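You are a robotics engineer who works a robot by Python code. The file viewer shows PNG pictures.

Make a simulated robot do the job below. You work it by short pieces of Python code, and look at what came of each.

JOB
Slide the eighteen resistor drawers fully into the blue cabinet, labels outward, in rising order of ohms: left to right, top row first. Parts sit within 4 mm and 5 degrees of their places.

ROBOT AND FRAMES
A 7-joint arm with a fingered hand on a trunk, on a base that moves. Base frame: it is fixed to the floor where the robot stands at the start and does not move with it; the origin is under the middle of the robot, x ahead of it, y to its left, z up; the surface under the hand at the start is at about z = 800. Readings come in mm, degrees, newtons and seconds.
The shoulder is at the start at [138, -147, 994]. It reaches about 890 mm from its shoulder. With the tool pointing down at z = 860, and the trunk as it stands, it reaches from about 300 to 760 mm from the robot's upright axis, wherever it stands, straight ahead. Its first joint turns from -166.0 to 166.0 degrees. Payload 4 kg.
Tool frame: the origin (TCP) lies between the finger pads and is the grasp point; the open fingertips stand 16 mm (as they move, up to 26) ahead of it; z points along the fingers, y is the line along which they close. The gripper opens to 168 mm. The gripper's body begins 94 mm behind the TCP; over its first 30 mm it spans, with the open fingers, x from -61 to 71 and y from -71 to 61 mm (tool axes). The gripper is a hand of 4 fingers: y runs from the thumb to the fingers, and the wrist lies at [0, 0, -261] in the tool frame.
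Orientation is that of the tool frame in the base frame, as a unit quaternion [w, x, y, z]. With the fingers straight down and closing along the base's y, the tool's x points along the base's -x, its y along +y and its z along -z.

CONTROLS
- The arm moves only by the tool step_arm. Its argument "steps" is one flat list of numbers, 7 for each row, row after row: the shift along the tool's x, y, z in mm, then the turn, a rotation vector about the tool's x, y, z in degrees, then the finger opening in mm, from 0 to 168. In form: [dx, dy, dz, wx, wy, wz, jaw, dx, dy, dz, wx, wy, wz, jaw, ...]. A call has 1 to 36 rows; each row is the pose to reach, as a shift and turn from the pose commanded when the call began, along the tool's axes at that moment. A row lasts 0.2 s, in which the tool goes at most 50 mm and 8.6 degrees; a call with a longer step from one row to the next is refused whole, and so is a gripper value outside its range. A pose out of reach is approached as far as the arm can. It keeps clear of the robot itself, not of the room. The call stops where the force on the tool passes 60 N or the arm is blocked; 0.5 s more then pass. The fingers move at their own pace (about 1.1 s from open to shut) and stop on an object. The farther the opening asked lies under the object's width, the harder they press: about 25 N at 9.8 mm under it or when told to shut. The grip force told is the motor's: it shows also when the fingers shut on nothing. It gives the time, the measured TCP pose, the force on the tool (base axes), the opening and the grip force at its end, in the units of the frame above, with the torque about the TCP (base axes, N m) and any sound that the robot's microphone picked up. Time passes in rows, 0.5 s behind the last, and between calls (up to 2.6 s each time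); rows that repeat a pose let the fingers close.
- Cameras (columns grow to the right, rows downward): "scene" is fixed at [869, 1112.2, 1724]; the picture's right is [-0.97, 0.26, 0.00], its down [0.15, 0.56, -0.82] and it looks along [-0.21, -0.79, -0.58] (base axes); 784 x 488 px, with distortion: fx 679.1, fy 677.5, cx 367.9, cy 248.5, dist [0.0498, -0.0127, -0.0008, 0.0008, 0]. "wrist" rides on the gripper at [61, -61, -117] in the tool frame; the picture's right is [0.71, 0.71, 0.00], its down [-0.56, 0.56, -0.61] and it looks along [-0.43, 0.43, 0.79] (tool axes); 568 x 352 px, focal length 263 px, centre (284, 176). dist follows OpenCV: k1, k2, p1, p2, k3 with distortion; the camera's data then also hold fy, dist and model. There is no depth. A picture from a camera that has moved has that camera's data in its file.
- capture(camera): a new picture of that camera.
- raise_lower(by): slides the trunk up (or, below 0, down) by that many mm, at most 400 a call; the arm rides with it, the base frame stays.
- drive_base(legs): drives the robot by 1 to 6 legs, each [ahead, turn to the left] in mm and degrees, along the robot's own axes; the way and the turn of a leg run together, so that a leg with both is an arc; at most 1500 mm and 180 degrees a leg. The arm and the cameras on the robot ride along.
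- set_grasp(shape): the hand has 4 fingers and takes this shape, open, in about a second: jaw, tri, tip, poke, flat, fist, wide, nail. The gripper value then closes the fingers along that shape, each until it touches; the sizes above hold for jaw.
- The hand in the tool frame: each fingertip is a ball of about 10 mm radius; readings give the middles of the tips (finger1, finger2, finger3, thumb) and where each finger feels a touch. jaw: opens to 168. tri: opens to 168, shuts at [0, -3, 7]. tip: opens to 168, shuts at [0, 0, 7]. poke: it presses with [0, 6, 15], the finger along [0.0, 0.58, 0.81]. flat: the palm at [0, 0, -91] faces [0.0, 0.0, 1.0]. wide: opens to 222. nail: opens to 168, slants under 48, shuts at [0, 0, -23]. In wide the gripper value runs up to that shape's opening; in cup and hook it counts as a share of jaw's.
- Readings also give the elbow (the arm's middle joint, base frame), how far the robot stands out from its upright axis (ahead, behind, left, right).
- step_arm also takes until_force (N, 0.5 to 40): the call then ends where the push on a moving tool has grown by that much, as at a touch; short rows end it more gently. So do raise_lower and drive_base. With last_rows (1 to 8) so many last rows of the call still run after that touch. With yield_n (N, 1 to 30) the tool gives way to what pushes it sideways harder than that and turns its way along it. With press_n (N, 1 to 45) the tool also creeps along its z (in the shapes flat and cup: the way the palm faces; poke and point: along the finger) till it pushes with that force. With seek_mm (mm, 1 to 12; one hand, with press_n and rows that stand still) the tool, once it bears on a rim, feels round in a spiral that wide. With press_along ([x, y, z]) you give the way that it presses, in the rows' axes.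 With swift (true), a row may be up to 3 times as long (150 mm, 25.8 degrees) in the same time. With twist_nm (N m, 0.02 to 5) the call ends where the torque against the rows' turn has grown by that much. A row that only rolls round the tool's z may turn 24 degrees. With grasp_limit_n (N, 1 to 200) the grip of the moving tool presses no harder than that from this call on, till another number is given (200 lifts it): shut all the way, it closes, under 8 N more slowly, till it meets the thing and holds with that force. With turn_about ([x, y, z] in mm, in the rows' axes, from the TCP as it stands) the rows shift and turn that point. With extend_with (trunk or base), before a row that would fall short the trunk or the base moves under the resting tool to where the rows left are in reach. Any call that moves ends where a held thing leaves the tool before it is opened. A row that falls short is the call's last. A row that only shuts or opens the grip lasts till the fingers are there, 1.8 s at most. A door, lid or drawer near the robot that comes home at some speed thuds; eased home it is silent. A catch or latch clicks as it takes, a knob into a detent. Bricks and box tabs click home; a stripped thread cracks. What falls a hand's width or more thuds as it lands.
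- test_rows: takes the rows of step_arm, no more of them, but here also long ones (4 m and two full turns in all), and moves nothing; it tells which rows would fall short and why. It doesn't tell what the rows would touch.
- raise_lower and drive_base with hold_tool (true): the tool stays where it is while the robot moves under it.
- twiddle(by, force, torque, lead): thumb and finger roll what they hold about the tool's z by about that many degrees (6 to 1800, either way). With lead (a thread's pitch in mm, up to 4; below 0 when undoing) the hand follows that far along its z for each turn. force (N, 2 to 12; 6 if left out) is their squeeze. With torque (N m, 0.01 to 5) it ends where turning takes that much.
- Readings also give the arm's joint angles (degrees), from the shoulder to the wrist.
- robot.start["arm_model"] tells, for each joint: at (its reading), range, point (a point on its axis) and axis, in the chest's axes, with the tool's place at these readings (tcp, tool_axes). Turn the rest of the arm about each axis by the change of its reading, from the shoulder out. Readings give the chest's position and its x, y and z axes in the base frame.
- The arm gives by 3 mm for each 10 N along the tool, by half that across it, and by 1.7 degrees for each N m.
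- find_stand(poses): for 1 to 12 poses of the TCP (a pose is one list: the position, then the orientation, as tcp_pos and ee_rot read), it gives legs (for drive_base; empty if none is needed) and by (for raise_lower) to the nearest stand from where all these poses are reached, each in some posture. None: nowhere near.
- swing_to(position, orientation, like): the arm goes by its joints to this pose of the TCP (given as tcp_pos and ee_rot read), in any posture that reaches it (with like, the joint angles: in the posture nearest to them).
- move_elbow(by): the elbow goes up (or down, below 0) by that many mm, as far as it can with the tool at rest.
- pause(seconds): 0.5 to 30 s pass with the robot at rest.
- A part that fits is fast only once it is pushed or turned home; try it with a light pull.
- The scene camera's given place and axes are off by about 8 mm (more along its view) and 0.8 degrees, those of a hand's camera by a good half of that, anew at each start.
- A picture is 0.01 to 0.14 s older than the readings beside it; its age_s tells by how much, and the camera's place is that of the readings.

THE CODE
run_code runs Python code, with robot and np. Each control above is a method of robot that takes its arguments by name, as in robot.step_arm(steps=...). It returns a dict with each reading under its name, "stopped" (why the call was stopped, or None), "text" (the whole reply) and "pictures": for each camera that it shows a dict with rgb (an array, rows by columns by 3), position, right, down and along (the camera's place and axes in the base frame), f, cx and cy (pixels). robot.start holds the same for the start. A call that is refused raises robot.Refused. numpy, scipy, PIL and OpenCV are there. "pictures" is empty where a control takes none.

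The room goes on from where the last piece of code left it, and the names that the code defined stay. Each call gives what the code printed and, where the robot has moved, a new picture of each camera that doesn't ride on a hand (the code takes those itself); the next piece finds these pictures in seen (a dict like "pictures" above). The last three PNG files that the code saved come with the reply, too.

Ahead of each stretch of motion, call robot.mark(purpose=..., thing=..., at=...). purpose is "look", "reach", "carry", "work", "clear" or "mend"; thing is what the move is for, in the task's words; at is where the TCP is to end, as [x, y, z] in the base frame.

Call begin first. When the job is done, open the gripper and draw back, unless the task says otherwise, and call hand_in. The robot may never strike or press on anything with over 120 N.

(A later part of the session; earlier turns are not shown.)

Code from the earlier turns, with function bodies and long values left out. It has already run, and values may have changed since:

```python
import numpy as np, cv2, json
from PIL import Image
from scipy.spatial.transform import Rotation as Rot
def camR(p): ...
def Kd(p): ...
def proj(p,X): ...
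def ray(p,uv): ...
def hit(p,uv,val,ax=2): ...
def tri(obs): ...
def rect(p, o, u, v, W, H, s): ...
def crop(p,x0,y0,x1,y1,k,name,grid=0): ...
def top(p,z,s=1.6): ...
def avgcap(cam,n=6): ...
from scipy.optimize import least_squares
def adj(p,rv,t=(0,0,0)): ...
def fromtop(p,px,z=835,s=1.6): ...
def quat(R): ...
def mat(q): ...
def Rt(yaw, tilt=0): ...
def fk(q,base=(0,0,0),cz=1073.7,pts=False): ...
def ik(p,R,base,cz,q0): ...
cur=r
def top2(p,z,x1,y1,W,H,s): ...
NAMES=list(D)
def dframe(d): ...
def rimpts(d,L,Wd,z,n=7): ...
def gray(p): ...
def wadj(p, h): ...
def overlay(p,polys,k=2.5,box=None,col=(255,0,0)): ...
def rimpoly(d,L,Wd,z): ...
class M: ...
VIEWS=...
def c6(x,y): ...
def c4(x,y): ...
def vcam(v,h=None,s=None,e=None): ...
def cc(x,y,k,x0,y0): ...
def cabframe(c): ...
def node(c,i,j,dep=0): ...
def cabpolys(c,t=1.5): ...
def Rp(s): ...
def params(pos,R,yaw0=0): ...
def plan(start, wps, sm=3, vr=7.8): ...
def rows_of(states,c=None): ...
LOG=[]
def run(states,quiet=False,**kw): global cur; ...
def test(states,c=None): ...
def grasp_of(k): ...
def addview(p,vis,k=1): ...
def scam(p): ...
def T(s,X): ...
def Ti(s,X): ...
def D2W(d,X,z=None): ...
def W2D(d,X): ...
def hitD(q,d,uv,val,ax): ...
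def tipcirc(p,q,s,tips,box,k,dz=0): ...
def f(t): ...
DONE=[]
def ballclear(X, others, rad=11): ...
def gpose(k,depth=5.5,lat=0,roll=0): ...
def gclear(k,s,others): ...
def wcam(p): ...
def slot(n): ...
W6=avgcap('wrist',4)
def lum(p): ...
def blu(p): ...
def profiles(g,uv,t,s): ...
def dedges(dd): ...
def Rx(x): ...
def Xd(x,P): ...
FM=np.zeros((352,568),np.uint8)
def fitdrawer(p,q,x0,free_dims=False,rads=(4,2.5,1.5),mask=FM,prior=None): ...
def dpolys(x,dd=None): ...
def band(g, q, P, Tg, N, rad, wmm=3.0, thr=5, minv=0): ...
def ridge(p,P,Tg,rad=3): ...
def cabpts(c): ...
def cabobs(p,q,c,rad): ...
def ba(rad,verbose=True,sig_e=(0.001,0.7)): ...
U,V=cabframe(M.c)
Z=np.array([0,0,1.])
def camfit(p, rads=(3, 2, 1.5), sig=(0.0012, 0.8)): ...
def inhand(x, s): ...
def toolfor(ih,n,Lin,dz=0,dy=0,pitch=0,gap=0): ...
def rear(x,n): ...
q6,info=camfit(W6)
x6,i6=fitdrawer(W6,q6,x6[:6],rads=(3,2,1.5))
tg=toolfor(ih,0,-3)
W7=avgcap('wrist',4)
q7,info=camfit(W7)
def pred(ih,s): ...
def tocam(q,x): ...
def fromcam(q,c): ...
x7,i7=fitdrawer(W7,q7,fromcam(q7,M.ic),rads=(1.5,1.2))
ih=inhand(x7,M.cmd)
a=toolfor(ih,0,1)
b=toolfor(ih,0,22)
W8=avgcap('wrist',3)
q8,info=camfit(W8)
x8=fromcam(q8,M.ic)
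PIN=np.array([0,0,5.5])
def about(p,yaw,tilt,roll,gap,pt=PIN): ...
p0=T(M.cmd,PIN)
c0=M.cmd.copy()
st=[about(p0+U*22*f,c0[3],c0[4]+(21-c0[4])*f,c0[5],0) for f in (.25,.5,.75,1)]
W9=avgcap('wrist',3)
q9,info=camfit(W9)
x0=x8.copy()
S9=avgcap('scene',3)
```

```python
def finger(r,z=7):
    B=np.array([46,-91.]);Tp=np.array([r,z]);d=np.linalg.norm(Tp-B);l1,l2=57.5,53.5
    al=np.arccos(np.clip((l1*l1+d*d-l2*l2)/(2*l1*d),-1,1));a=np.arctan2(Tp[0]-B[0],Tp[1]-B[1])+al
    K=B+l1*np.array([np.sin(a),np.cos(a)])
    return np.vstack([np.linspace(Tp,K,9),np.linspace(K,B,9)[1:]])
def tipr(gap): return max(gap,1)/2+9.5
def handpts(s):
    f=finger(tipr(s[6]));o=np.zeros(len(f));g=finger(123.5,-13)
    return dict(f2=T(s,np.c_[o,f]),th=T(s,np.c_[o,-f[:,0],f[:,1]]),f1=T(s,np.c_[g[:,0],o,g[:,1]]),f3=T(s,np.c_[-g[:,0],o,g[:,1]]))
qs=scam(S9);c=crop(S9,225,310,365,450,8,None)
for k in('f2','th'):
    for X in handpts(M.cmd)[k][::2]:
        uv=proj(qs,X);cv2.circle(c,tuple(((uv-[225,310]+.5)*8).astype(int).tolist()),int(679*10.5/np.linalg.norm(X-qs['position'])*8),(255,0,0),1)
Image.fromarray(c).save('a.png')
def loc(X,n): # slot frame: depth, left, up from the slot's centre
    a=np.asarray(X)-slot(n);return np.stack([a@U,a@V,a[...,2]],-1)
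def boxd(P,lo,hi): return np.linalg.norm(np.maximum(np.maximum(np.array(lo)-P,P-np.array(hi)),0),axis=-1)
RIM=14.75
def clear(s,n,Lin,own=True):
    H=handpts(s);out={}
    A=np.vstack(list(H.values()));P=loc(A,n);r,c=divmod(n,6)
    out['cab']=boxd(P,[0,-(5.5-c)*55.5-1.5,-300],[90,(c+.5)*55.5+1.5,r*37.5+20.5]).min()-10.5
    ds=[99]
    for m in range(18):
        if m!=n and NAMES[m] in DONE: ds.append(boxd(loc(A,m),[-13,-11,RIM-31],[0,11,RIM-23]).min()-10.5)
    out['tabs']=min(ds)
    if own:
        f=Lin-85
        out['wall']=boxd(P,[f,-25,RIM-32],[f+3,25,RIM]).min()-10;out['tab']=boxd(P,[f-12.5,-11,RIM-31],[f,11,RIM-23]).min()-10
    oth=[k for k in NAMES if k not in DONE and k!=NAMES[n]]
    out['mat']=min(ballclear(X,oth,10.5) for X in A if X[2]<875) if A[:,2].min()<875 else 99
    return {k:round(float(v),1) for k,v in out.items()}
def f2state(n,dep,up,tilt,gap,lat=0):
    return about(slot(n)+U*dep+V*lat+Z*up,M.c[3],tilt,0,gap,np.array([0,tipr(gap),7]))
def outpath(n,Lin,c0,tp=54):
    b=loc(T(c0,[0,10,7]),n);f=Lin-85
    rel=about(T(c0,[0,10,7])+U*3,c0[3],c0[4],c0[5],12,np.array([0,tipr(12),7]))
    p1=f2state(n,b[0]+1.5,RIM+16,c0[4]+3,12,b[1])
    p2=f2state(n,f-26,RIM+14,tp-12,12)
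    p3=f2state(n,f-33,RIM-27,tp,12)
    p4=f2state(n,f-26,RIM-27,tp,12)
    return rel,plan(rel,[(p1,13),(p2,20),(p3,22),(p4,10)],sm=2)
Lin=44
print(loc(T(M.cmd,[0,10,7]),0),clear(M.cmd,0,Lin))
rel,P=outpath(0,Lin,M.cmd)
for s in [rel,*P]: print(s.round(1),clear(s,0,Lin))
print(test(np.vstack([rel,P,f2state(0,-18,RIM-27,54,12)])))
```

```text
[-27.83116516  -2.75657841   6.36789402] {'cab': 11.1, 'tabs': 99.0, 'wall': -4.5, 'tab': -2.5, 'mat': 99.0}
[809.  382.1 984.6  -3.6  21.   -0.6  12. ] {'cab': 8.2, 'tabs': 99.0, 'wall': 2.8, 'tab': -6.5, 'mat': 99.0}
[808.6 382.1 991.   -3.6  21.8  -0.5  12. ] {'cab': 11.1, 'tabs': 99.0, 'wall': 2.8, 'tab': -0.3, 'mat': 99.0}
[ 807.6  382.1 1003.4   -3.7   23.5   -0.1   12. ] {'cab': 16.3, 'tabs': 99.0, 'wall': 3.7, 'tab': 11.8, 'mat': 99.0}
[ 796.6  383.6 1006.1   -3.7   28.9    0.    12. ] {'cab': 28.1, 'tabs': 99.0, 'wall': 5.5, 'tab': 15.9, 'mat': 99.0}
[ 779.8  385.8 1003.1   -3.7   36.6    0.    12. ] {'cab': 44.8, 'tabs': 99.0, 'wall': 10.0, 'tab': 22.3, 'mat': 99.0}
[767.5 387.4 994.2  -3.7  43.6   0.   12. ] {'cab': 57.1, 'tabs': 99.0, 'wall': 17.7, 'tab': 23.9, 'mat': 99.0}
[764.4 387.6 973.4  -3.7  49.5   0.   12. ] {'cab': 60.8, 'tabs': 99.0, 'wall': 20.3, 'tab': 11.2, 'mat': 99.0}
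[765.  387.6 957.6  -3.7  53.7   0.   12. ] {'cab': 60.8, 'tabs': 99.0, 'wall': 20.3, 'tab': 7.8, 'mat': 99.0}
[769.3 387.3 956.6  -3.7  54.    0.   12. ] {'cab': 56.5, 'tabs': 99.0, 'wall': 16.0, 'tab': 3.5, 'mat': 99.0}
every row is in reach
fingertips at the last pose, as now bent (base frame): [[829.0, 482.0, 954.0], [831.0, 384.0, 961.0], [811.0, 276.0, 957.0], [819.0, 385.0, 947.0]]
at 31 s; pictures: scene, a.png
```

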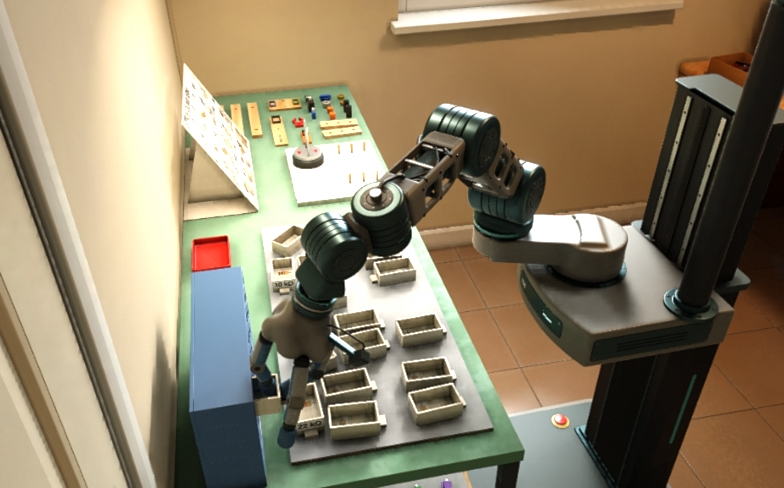

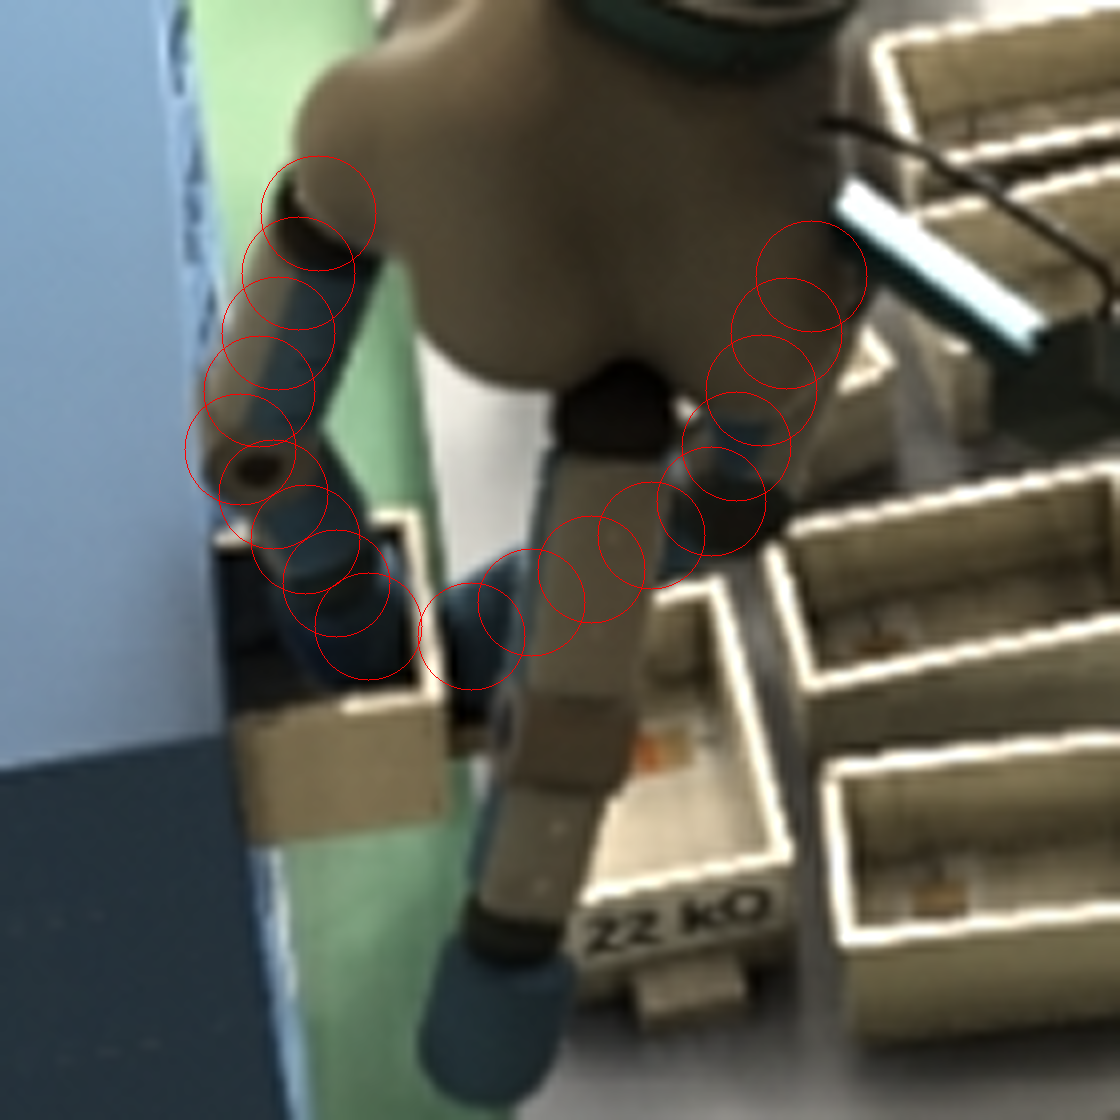

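```python
def outpath(n,Lin,c0,tp=54):
    f=Lin-85;b0=T(c0,[0,10,7]);b=loc(b0,n)
    r1=about(b0+U*1.5+Z*2,c0[3],c0[4],c0[5],12,np.array([0,tipr(7),7]))
    rel=about(b0+U*2.5+Z*6,c0[3],c0[4],c0[5],12,np.array([0,tipr(12),7]))
    p1=f2state(n,b[0]+1.5,RIM+16,c0[4]+3,12,b[1])
    p2=f2state(n,f-26,RIM+14,tp-12,12)
    p3=f2state(n,f-33,RIM-27,tp,12)
    p4=f2state(n,f-27,RIM-27,tp,12)
    return np.vstack([r1,rel,plan(rel,[(p1,13),(p2,20),(p3,22),(p4,10)],sm=2)])
robot.mark(purpose='work',thing='10 ohm drawer',at=f2state(0,-22,RIM-27,54,12)[:3].round().tolist())
run(outpath(0,44,M.cmd));print(cur['fingertips'])
Wa=avgcap('wrist',2);Sa=avgcap('scene',2)
crop(Wa,0,0,568,352,2.5,'a.png');crop(Sa,225,310,365,450,7,'b.png');
```

```text
t 33.3 n 10 cmd [768.3 387.4 956.6  -3.7  54.    0.   12. ] err [ 1.1  1.   0.2 -0.   0.1 -0. ] F [0.5, 0.0, 0.3] gap 12.7 0.1 q [31, -94, 40, 99, 47, 7, 43] ["joints allow a turn about the tool's z of: [140.0, -220.0]"]
[[123.9, -0.2, -11.7], [-0.1, 15.5, 5.8], [-123.6, 0.5, -13.4], [-0.1, -14.4, 7.5]]
at 33 s; pictures: scene, a.png, b.png
```

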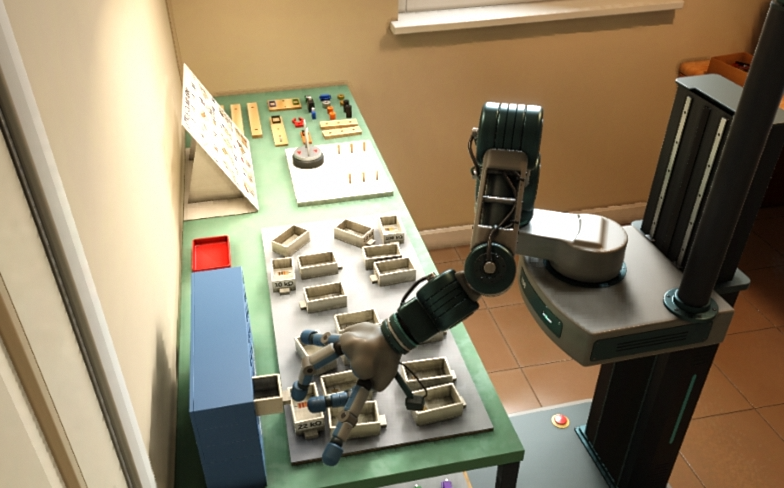

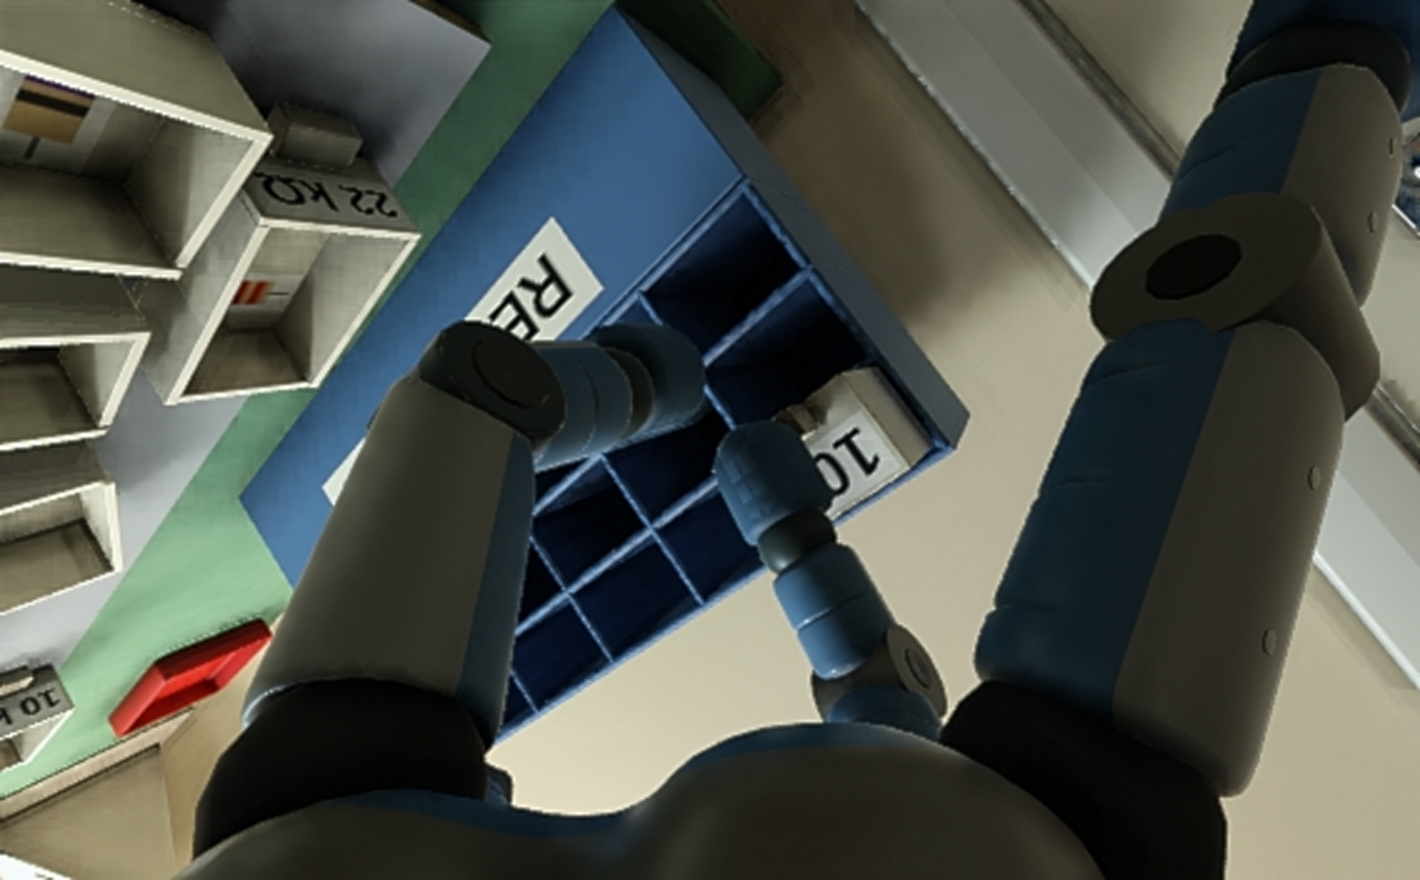

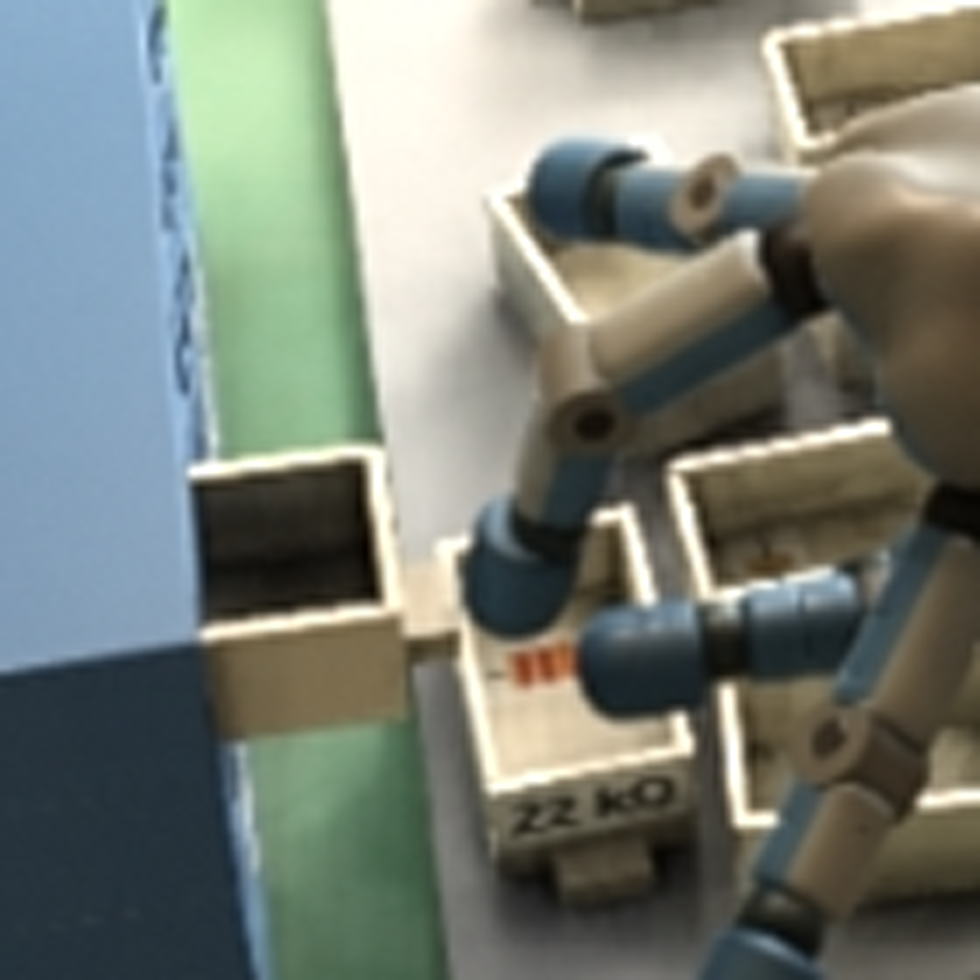

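```python
def push(n,tp=54,gap=12,dep=-15,F=4,up=RIM-27):
    e=f2state(n,dep,up,tp,gap);e0=M.cmd.copy()
    N=int(np.ceil(np.linalg.norm(e[:3]-e0[:3])/5))
    r=run(np.linspace(e0,e,N+1)[1:],until_force=F)
    m=np.r_[params(cur['tcp_pos'],mat(cur['ee_rot']),M.c[3]),gap]
    print('ball at',loc(T(m,cur['fingertips'][1]),n).round(1))
    return r
push(0)
Wb=avgcap('wrist',2);Sb=avgcap('scene',3)
crop(Wb,200,60,450,280,5,'a.png');crop(Sb,225,340,325,440,9,'b.png');
```

```text
STOP t: 36.6
tcp_pos: [818.4, 385.1, 956.7]
ee_rot: [0.331, 0.649, 0.61, 0.312]
ft_force: [-5.2, 1.5, -0.6]
wrist_torque: [0.0, -0.05, 0.0]
finger_gap: 11.1
finger_force: 0.1
shape: tip
fingertips: [[123.9, -0.2, -11.7], [0.5, 13.2, 6.2], [-123.6, 0.5, -13.4], [-0.1, -14.4, 7.5]]
touch: [-, [0.2, 17.7, 12.8], -, -]
joint angles: [29.5, -85.9, 42.6, 91.3, 43.5, 7.0, 36.1]
elbow: [438.6, 254.8, 1268.5]
joints allow a turn about the tool's z of: [140.0, -210.0]
trunk travel left (down, up): [-584.0, 6.0]
robot x, y, heading: [114.5, 178.0, -2.3]
stands out: [714.0, 261.0, 374.0, 267.0]
chest position: [117.9, 179.5, 1099.8]
chest axes: [[0.9991, -0.0425, 0.0004], [0.0425, 0.9991, -0.0001], [-0.0004, 0.0001, 1.0]]
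stops so far: 1
stopped in row 11: the force on the tool changed by as much as was asked; the commanded pose now lies on the row's line, as far along as the tool got
ball at [-19.9   1.4 -13.5]
at 37 s; pictures: scene, a.png, b.png
```

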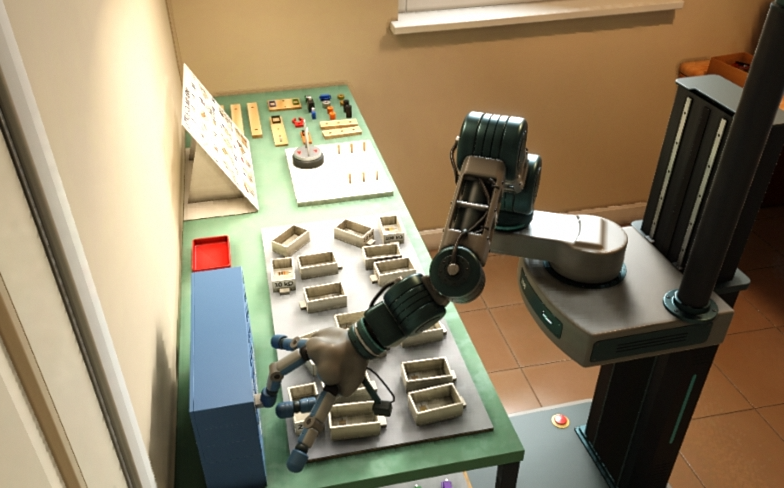

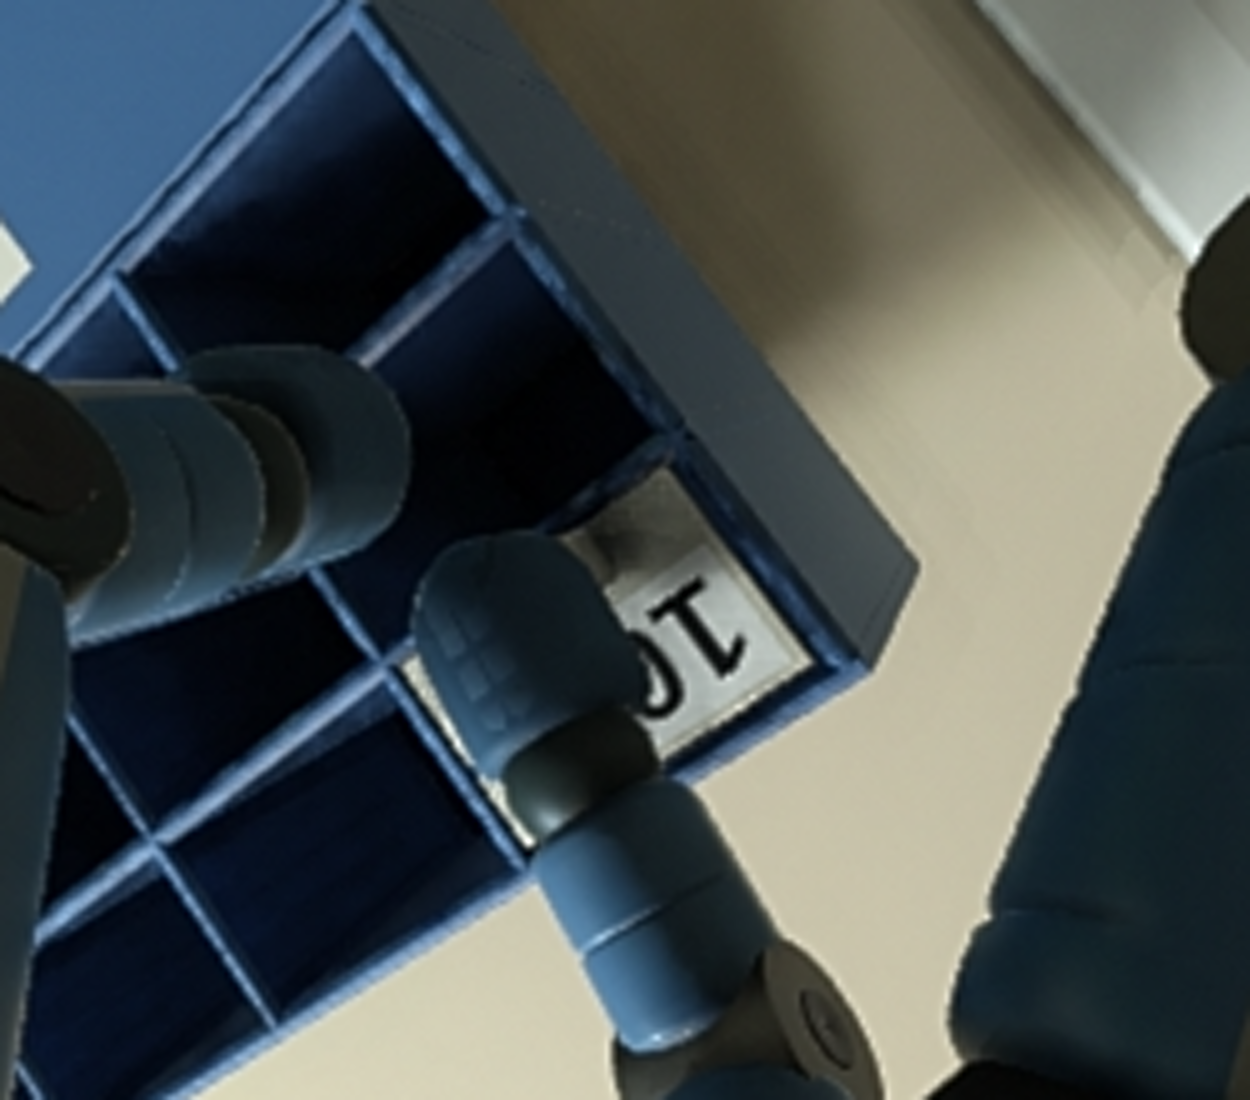

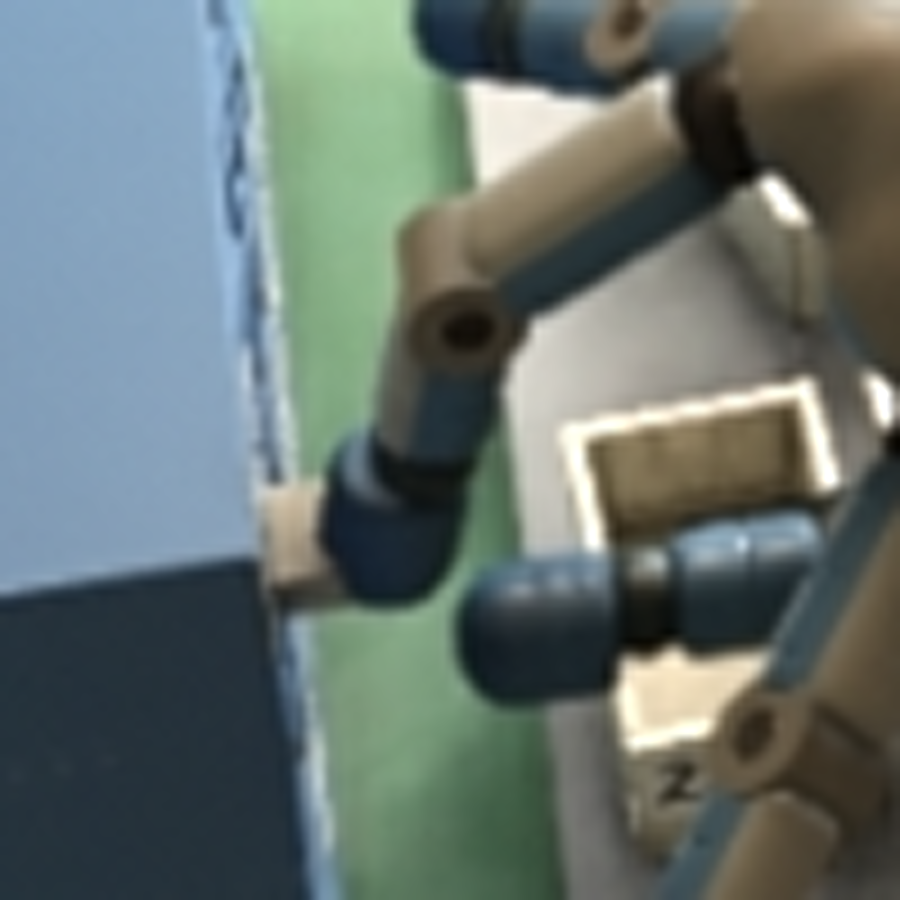

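```python
DONE.append('10');M.held=None
# commanded pose after the touch: on the push line
e=f2state(0,-15,RIM-27,54,12);m=np.array(cur['tcp_pos'])-[1.1,0,0];e[:3]+=U*((m-e[:3])@U);M.cmd=e;print(M.cmd.round(1))
def pinchstate(n,Lin,tilt,depth=9): return about(slot(n)+U*(Lin-83.5)+Z*(16-depth),M.c[3],tilt,0,0)
keep=DONE[:]
for n in (1,7,13):
    DONE[:]=NAMES[:n]
    for tilt in (3.5,8,12,16,20,24,28,32):
        Ls=[L for L in range(0,70) if min(clear(pinchstate(n,L,tilt),n,L,False)[k] for k in('cab','tabs'))>=2]
        L=max(Ls);P=outpath(n,L,pinchstate(n,L,tilt))
        cl=[clear(s,n,L) for s in P]
        print(n,tilt,L,{k:min(c[k] for c in cl) for k in cl[0]})
DONE[:]=keep
```

```text
[817.2 384.3 956.6  -3.7  54.    0.   12. ]
1 3.5 46 {'cab': 1.2, 'tabs': 38.1, 'wall': 1.1, 'tab': 4.5, 'mat': 99.0}
1 8 50 {'cab': -0.2, 'tabs': 37.7, 'wall': 1.1, 'tab': 3.4, 'mat': 99.0}
1 12 52 {'cab': 0.2, 'tabs': 37.8, 'wall': 1.1, 'tab': 2.2, 'mat': 99.0}
1 16 54 {'cab': -0.1, 'tabs': 38.0, 'wall': 1.0, 'tab': 0.9, 'mat': 99.0}
1 20 56 {'cab': -0.7, 'tabs': 38.3, 'wall': 0.9, 'tab': -0.4, 'mat': 99.0}
1 24 57 {'cab': -0.0, 'tabs': 38.7, 'wall': 0.8, 'tab': -1.6, 'mat': 99.0}
1 28 58 {'cab': 0.3, 'tabs': 39.0, 'wall': 0.7, 'tab': -2.8, 'mat': 99.0}
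1 32 60 {'cab': -0.9, 'tabs': 39.4, 'wall': 0.5, 'tab': -3.8, 'mat': 99.0}
7 3.5 27 {'cab': -0.3, 'tabs': 0.4, 'wall': 1.1, 'tab': 4.5, 'mat': 99.0}
7 8 31 {'cab': -0.9, 'tabs': 0.6, 'wall': 1.1, 'tab': 3.4, 'mat': 99.0}
7 12 34 {'cab': -0.6, 'tabs': 0.1, 'wall': 1.1, 'tab': 2.2, 'mat': 99.0}
7 16 37 {'cab': -0.0, 'tabs': -0.1, 'wall': 1.0, 'tab': 0.9, 'mat': 99.0}
7 20 39 {'cab': 2.1, 'tabs': 0.3, 'wall': 0.9, 'tab': -0.4, 'mat': 99.0}
7 24 42 {'cab': 3.6, 'tabs': -0.9, 'wall': 0.8, 'tab': -1.6, 'mat': 99.0}
7 28 44 {'cab': 5.6, 'tabs': -0.8, 'wall': 0.7, 'tab': -2.8, 'mat': 99.0}
7 32 45 {'cab': 8.3, 'tabs': 0.1, 'wall': 0.5, 'tab': -3.8, 'mat': 99.0}
13 3.5 16 {'cab': 10.7, 'tabs': -1.3, 'wall': 1.1, 'tab': 4.5, 'mat': 41.3}
13 8 19 {'cab': 11.1, 'tabs': -0.8, 'wall': 1.1, 'tab': 3.4, 'mat': 41.2}
13 12 22 {'cab': 11.4, 'tabs': -1.5, 'wall': 1.1, 'tab': 2.2, 'mat': 41.0}
13 16 25 {'cab': 11.9, 'tabs': -1.1, 'wall': 1.0, 'tab': 0.9, 'mat': 41.0}
13 20 29 {'cab': 11.5, 'tabs': -1.5, 'wall': 0.9, 'tab': -0.4, 'mat': 40.8}
13 24 32 {'cab': 12.2, 'tabs': -0.8, 'wall': 0.8, 'tab': -1.6, 'mat': 40.7}
13 28 36 {'cab': 12.1, 'tabs': -0.9, 'wall': 0.7, 'tab': -2.8, 'mat': 40.5}
13 32 40 {'cab': 12.2, 'tabs': -0.8, 'wall': 0.5, 'tab': -3.8, 'mat': 40.4}
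at 37 s; pictures: none, as the robot has not moved
```

```python
cv2.fillPoly(FM,[np.array([(410,165),(392,222),(382,265),(470,265),(470,165)])],1)
def refit_mat(p=None,show=True):
    p=p or avgcap('scene',3);q=scam(p);q.pop('g',None);gray(q);out={}
    for k in NAMES:
        if k in DONE or k==M.held: continue
        d=M.D[k].copy()
        for rad in(2.5,1.5):
            P,Tg=rimpts(d,*M.dim);o=ridge(q,P,Tg,rad)
            if len(o)<15: d=None;break
            I=[a[0] for a in o];z=np.array([a[1] for a in o]);n=np.array([a[2] for a in o])
            r=least_squares(lambda y:((proj(q,rimpts(y,*M.dim)[0][I])-z)*n).sum(1),d,loss='cauchy',f_scale=.3);d=r.x
        out[k]=None if d is None else (d-M.D[k]).round(1)
    if show: print('shifts',{k:(None if v is None else v.tolist()) for k,v in out.items() if v is None or np.abs(v).max()>1.2})
    return out
def cabd(A):
    P=loc(A,0);return boxd(P,[-13,-306.5,-300],[90,29.5,20.5])
def matd(A,oth):
    best=(A[:,2]-808.6).min()
    for k in oth:
        best=min(best,boxd(W2D(M.D[k],A),[0,-25,-32],[85,25,0]).min())
    return best
BODY=np.array([[67,-67,-125],[80,-80,-130],[0,0,-110],[45,0,-105],[-45,0,-105],[0,45,-105],[0,-45,-105]])
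CORN=np.array([[x,y,z] for x in(0,28,56,85) for y in(-25,0,25) for z in(0,-32)])
def pathclear(P,skip=(),ih=None):
    oth=[k for k in NAMES if k not in DONE and k not in skip];res=[]
    for s in P:
        A=np.vstack(list(handpts(s).values())+[T(s,BODY)])
        r=[cabd(A).min()-11,matd(A,oth)-11]
        if ih is not None:
            C=Xd(pred(ih,s),CORN);r+=[cabd(C).min()+13,matd(C,oth)]
        res.append(r)
    return np.array(res)
def gp(k,roll=0,lat=0,dz=0):
    d=M.D[k];s=np.r_[0,0,0,d[2],0,roll,24.];s[:3]=D2W(d,[1.5,lat,-7+dz])-Rp(s)@[0,0,7];return s
def bestroll(k):
    oth=[j for j in NAMES if j not in DONE and j!=k]
    def sc(ro):
        s=gp(k,ro);return min(min(ballclear(X,oth) for X in T(s,[[124,0,-13],[-124,0,-13],[114,0,-3],[-114,0,-3]])),0)-.3*abs(ro)
    return max(np.arange(-4,4.1,1),key=sc)
def reachpath(G,via=None,back=True):
    c=M.cmd.copy();w=[]
    if back:
        b=c.copy();b[:3]+=-U*22+Z*6;w.append((b,18))
    if via is not None: w.append((np.r_[via],40))
    a=G.copy();a[2]+=48;w+=[(a,42),(G,15)]
    return plan(c,w)
def nominal_ih(k,G):
    d=M.D[k];x=np.r_[D2W(d,[0,0,0]),d[2],0,0];x[:3]+=dframe(d)[0]*M.off[0]+dframe(d)[1]*M.off[1]+Z*M.off[2];x[3:]+=M.off[3:]
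    return inhand(x,G)
M.off=np.array([-0.6,-0.4,3.5,0,3.6,0])
def carrypath(G,ih,n,via=None,L=-13):
    pre=toolfor(ih,n,L);up=G.copy();up[2]+=52;up[6]=0
    mid=pre.copy();mid[:3]-=U*22
    w=[(up,20)]+([(np.r_[via],42)] if via is not None else [])+[(mid,42),(pre,13)]
    s=G.copy();s[6]=0
    return plan(s,w)
refit_mat(Sb)
k='22';ro=bestroll(k);G=gp(k,ro);print(G.round(1))
P1=reachpath(G);print(len(P1),pathclear(P1,[k]).round(0).T,test(P1))
ih=nominal_ih(k,G);P2=carrypath(G,ih,1);print(len(P2),pathclear(P2,[k],ih).round(0).T)
qs=scam(Sb)
for z in(815,825,835): print('tray',z,hit(qs,[(192.5,238),(229,234.5),(231,265)],z).round(0).tolist())
print('stand',hit(qs,[(184,219),(259,209)],800).round(0).tolist(),hit(qs,[(183,125)],-345,1).round(0))
print(tri([(qs,(229,234.5)),(vcam(VIEWS[1]),(80,83))]))
```

```text
shifts {'22': None, '220': None, '1k': [1.6, 1.3, -0.4], '22k': [-0.2, 1.4, 0.2], '100k': [-1.7, -0.6, 0.6], '470k': None, '1M': None, '4M7': None}
[589.2 166.3 840.5   2.5   0.    4.   24. ]
14 [[ -1.  13.  34.  58.  77.  95. 114. 133. 152. 165. 168. 168. 168. 168.]
 [ 92.  91.  88.  78.  69.  60.  51.  52.  50.  31.  17.   7.  -0.  -2.]] every row is in reach
fingertips at the last pose, as now bent (base frame): [[587.0, 290.0, 861.0], [605.0, 168.0, 834.0], [598.0, 42.0, 845.0], [577.0, 167.0, 833.0]]
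13 [[177. 177. 177. 170. 154. 135. 114.  94.  74.  59.  48.  40.  38.]
 [  9.  18.  30.  47.  63.  69.  82.  98. 114. 126. 131. 131. 131.]
 [162. 162. 162. 156. 139. 119.  98.  78.  58.  39.  25.  16.  13.]
 [  3.  10.  13.  23.  37.  53.  69.  86. 102. 115. 121. 121. 121.]]
tray 815 [[923.0, -325.0, 815.0], [837.0, -314.0, 815.0], [845.0, -186.0, 815.0]]
tray 825 [[923.0, -309.0, 825.0], [837.0, -299.0, 825.0], [845.0, -172.0, 825.0]]
tray 835 [[922.0, -293.0, 835.0], [837.0, -284.0, 835.0], [846.0, -158.0, 835.0]]
stand [[940.0, -444.0, 800.0], [748.0, -437.0, 800.0]] [[ 896. -345. 1099.]]
(array([ 832.90739708, -296.37158508,  821.07681815]), [array([2. , 1.7]), array([-3.6,  1.4])])
at 37 s; pictures: scene
```

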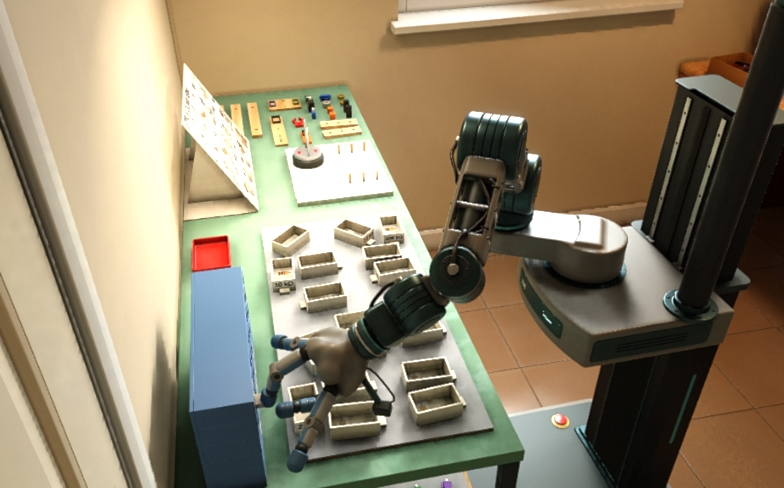

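```python
GAP=12
def gp(k,roll=0,lat=0,dz=0):
    d=M.D[k];s=np.r_[0,0,0,d[2],0,roll,GAP];s[:3]=D2W(d,[1.5,lat,-7+dz])-Rp(s)@[0,0,7];return s
LBL={k:(k.replace('2k2','2.2k').replace('4k7','4.7k').replace('2M2','2.2M').replace('4M7','4.7M')+' ohm drawer').replace('k ohm',' kilohm').replace('M ohm',' megohm') for k in NAMES}
def close():
    s=M.cmd.copy();s[6]=0;run([s],grasp_limit_n=200,quiet=True)
    ok=cur['finger_force']>15 and abs(cur['fingertips'][1][1]-cur['fingertips'][3][1])>13
    print('closed',cur['finger_gap'],cur['finger_force'],cur['fingertips'],[l for l in cur['text'].split('\n') if l.startswith('touch') or l.startswith('mean')],cur['wrist_torque'])
    return ok
def measure(n,ih):
    p=avgcap('wrist',4);q,info=camfit(p);x0=pred(ih,M.cmd);best=None
    x0[:3]+=np.array(cur['tcp_pos'])-M.cmd[:3]+np.array(info[3])*.5
    for dz in(0,-2,2):
        for dp in(0,-1.5,1.5):
            x=x0.copy();x[2]+=dz;x[4]+=dp
            x,i=fitdrawer(p,q,x,rads=(3.5,2.2,1.3));sc=i['n']*(1-min(i['med'],.5))
            if best is None or sc>best[0]: best=(sc,x,i)
    _,x,i=best;M.x=x[:6];M.ih=inhand(x,M.cmd);M.q=q
    print('cam',info,'fit',i['n'],round(i['med'],2),'rear',rear(x,n),'in hand',M.ih[1].round(1))
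    c=overlay(q,dpolys(x)+[cabpolys(M.c)[(n%6)*3+n//6]],4.5,(190,100,440,320))
    Image.fromarray(c).save('a.png')
def fetch(k,via=None,via2=None,roll=None,back=True,yawoff=0,dry=False):
    n=NAMES.index(k);ro=bestroll(k) if roll is None else roll;G=gp(k,ro);G[3]+=yawoff
    P1=reachpath(G,via,back);ih=nominal_ih(k,G);P2=carrypath(G,ih,n,via2)
    c1=pathclear(P1,[k]);c2=pathclear(P2,[k],ih);t1=test(P1);t2=test(np.vstack([P1[::3],G,P2]))
    print(k,'G',G.round(1),'rows',len(P1),len(P2),'clear',c1[2:].min(0).round(0),c1[:-3].min(0).round(0),c2[2:].min(0).round(0),t1.split('\n')[0],'|',t2.split('\n')[0])
    if dry: print(c1.round(0).T,c2.round(0).T,sep='\n');return
    assert c1[2:,0].min()>6 and c1[:,1].min()>-1.5 and c2[2:].min()>5 and t1.startswith('every row') and t2.startswith('every row')
    robot.mark(purpose='reach',thing=LBL[k],at=G[:3].round().tolist())
    if run(P1)['stopped']: return
    M.Wg=robot.capture(camera='wrist')['pictures']['wrist']
    if not close(): print('NO GRIP');return
    M.held=k
    robot.mark(purpose='carry',thing=LBL[k],at=toolfor(ih,n,35)[:3].round().tolist())
    if run(P2)['stopped']: return
    measure(n,ih)
    crop(M.Wg,200,100,420,280,3,'b.png')
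fetch('22')
```

```text
22 G [589.2 166.3 840.5   2.5   0.    4.   12. ] rows 14 13 clear [35.  1.] [-1. 21.] [38. 30. 13. 13.] every row is in reach | every row is in reach
t 39.8 n 14 cmd [589.2 166.3 840.5   2.5   0.    4.   12. ] err [ 2.6 -0.2  1.2 -0.  -0.1 -0.3] F [0.5, -0.2, 0.3] gap 11.0 0.0 q [60, -81, 30, 115, -4, 35, 19] ["joints allow a turn about the tool's z of: [150.0, -190.0]"]
closed 0.0 25.0 [[120.5, 0.2, -9.9], [-0.1, 8.1, 5.8], [-121.3, -0.5, -9.4], [-0.2, -8.3, 6.7]] ['mean force: [-0.28, -0.08, 0.17]', 'touch: [-, [0.4, 0.4, 5.7], -, [0.4, -2.2, 6.3]]'] [0.01, 0.02, 0.01]
t 43.8 n 13 cmd [752.2 332.8 989.9  -3.7   3.6   4.    0. ] err [ 3.2  0.8 -1.2  0.2 -0.1 -0.3] F [0.0, -0.3, -0.3] gap 0.5 25.0 q [26, -56, 36, 69, -4, 70, 35] ['touch: [-, [-0.4, 1.2, 5.7], -, [0.0, -1.9, 6.8]]', "joints allow a turn about the tool's z of: [140.0, -270.0]"]
cam (60, 194, 0.1, [-1.4, 1.0, 0.4]) fit 126 0.14 rear [-10.84   1.01  -1.6    0.1    0.19   0.4 ] in hand [ 1.  0. -2.]
at 44 s; pictures: scene, a.png, b.png
```

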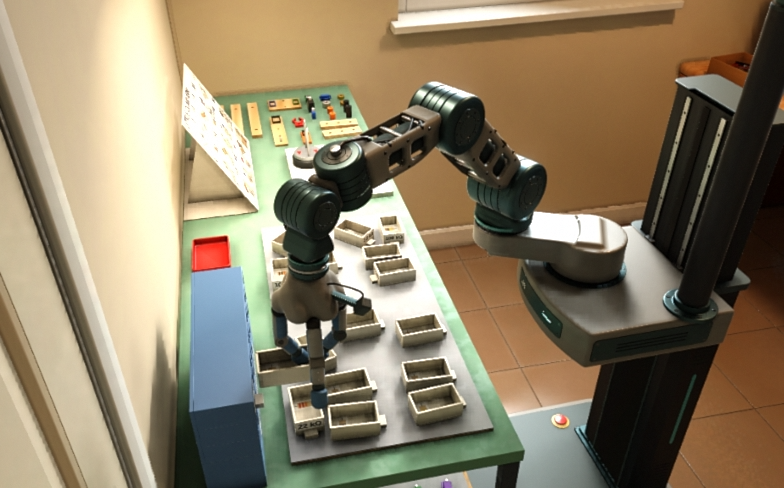

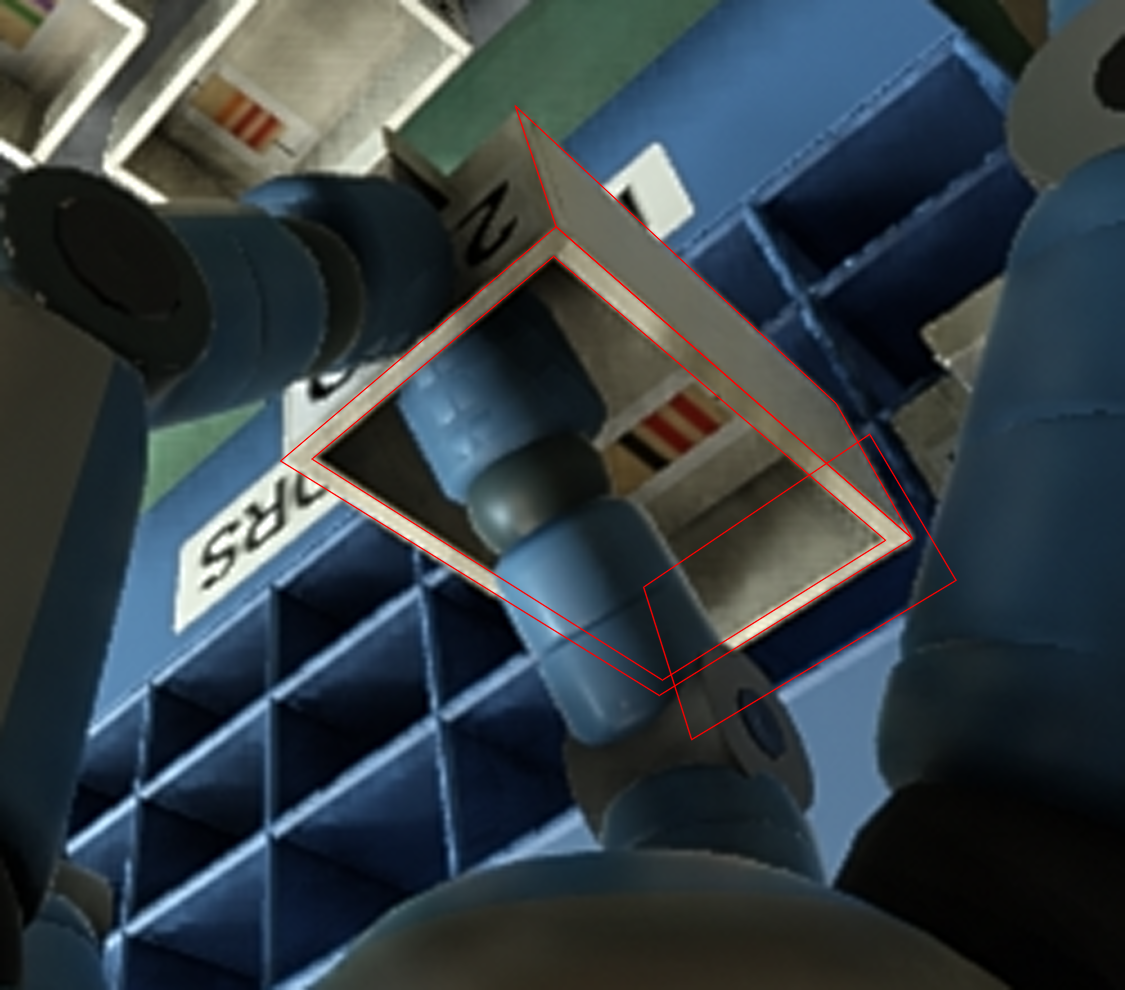

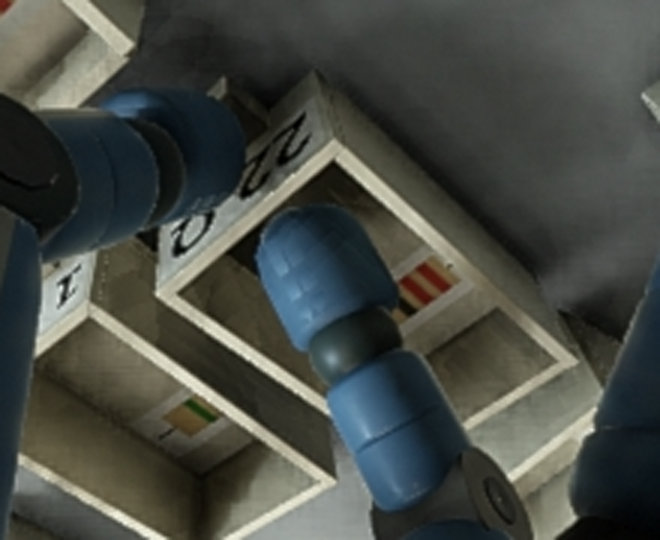

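```python
def sync(gain=.7):
    d=gain*(np.array(cur['tcp_pos'])-M.cmd[:3]-[0.9,-0.4,0]);M.cmd[:3]+=d;return d
def brief(): 
    return [l for l in cur['text'].split('\n') if l.split(':')[0] in('ft_force','touch') or 'stopped' in l or 'sound' in l or 'heard' in l]
def run(states,quiet=False,expect=False,**kw):
    global cur
    states=np.array(states)
    for i in range(0,len(states),36):
        ch=states[i:i+36]
        cur=robot.step_arm(steps=rows_of(ch),**kw)
        m=params(cur['tcp_pos'],mat(cur['ee_rot']),ch[-1][3])
        extra=[l for l in cur['text'].split('\n') if l.split(':')[0] not in('t','tcp_pos','ee_rot','ft_force','wrist_torque','finger_gap','finger_force','shape','fingertips','joint angles','elbow','trunk travel left (down, up)','robot x, y, heading','stands out','chest position','chest axes','stops so far',"joints allow a turn about the tool's z of")]
        if cur['stopped']:
            if expect: print('touch','F',cur['ft_force'],extra)
            else: print('STOP',cur['text'])
            M.cmd=np.r_[m,ch[-1][6]]; return cur
        M.cmd=ch[-1].copy();LOG.append((M.cmd.copy(),m,cur['joint angles']))
    if not quiet: print('t',cur['t'],'n',len(states),'err',(m-M.cmd[:6]).round(1),'F',cur['ft_force'],'gap',cur['finger_gap'],cur['finger_force'],'q',np.round(cur['joint angles']).astype(int).tolist(),extra)
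    return cur
SEAT={}
def push(n,tp=54,dep=-15,F=4,up=RIM-27):
    e=f2state(n,dep,up,tp,GAP);e0=M.cmd.copy()
    N=int(np.ceil(np.linalg.norm(e[:3]-e0[:3])/5))
    r=run(np.linspace(e0,e,N+1)[1:],until_force=F,expect=True)
    m=np.r_[params(cur['tcp_pos'],mat(cur['ee_rot']),M.c[3]),GAP]
    b=loc(T(m,cur['fingertips'][1]),n);print('ball at',b.round(1));SEAT[n]=b
    if r['stopped']:
        e[:3]+=U*((m[:3]-e[:3])@U+0.7);M.cmd=e
    return b[0]>-22.5 and bool(r['stopped'])
ROW={0:(42,42,None),1:(21,35,20),2:(11,30,26)}
def place(k):
    n=NAMES.index(k);L0,L1,tl=ROW[n//6];ih=M.ih
    robot.mark(purpose='work',thing=LBL[k],at=f2state(n,-20,RIM-27,54,GAP)[:3].round().tolist())
    a=toolfor(ih,n,-4,dz=.2);b=toolfor(ih,n,L0,dz=.2)
    if run(plan(M.cmd,[(a,5),(b,5)],sm=1),until_force=4)['stopped']: return False
    if tl:
        p0=T(M.cmd,PIN);c0=M.cmd.copy();N=max(3,int(np.ceil((L1-L0)/5)))
        st=[about(p0+U*(L1-L0)*f,c0[3],c0[4]+(tl-c0[4])*f,c0[5],0) for f in np.arange(1,N+1)/N]
        if run(st,until_force=5,grasp_limit_n=6)['stopped']: return False
    sync()
    return finish(k,L1)
def finish(k,L1):
    n=NAMES.index(k)
    if run(outpath(n,L1,M.cmd))['stopped']: return False
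    M.held=None;M.So=robot.capture(camera='scene')['pictures']['scene']
    ok=push(n)
    if ok: DONE.append(k)
    M.Wp=robot.capture(camera='wrist')['pictures']['wrist']
    print('HOME' if ok else 'NOT HOME',k)
    return ok
place('22')
crop(M.Wp,200,60,450,280,4,'a.png');crop(M.So,225,290,365,450,5,'b.png');
```

```text
t 46.5 n 11 err [ 3.9  0.9 -0.2  0.2  0.2  0.2] F [0.0, 0.2, -0.6] gap 0.5 25.4 q [18, -43, 44, 56, -6, 75, 32] ['touch: [-, [0.0, 0.2, 6.3], -, [-0.2, -2.1, 6.5]]']
t 49.3 n 12 err [ 0.7 -0.3  0.1  0.  -0.   0. ] F [0.2, -0.1, -0.2] gap 12.3 0.1 q [41, -100, 36, 105, 44, 3, 42] []
touch F [-3.3, 1.0, -0.8] ['touch: [-, [0.0, 18.7, 12.8], -, -]', "stopped in row 12: the force on the tool changed by as much as was asked; the commanded pose now lies on the row's line, as far along as the tool got"]
ball at [-20.9  -0.6 -13.4]
HOME 22
at 52 s; pictures: scene, a.png, b.png
```

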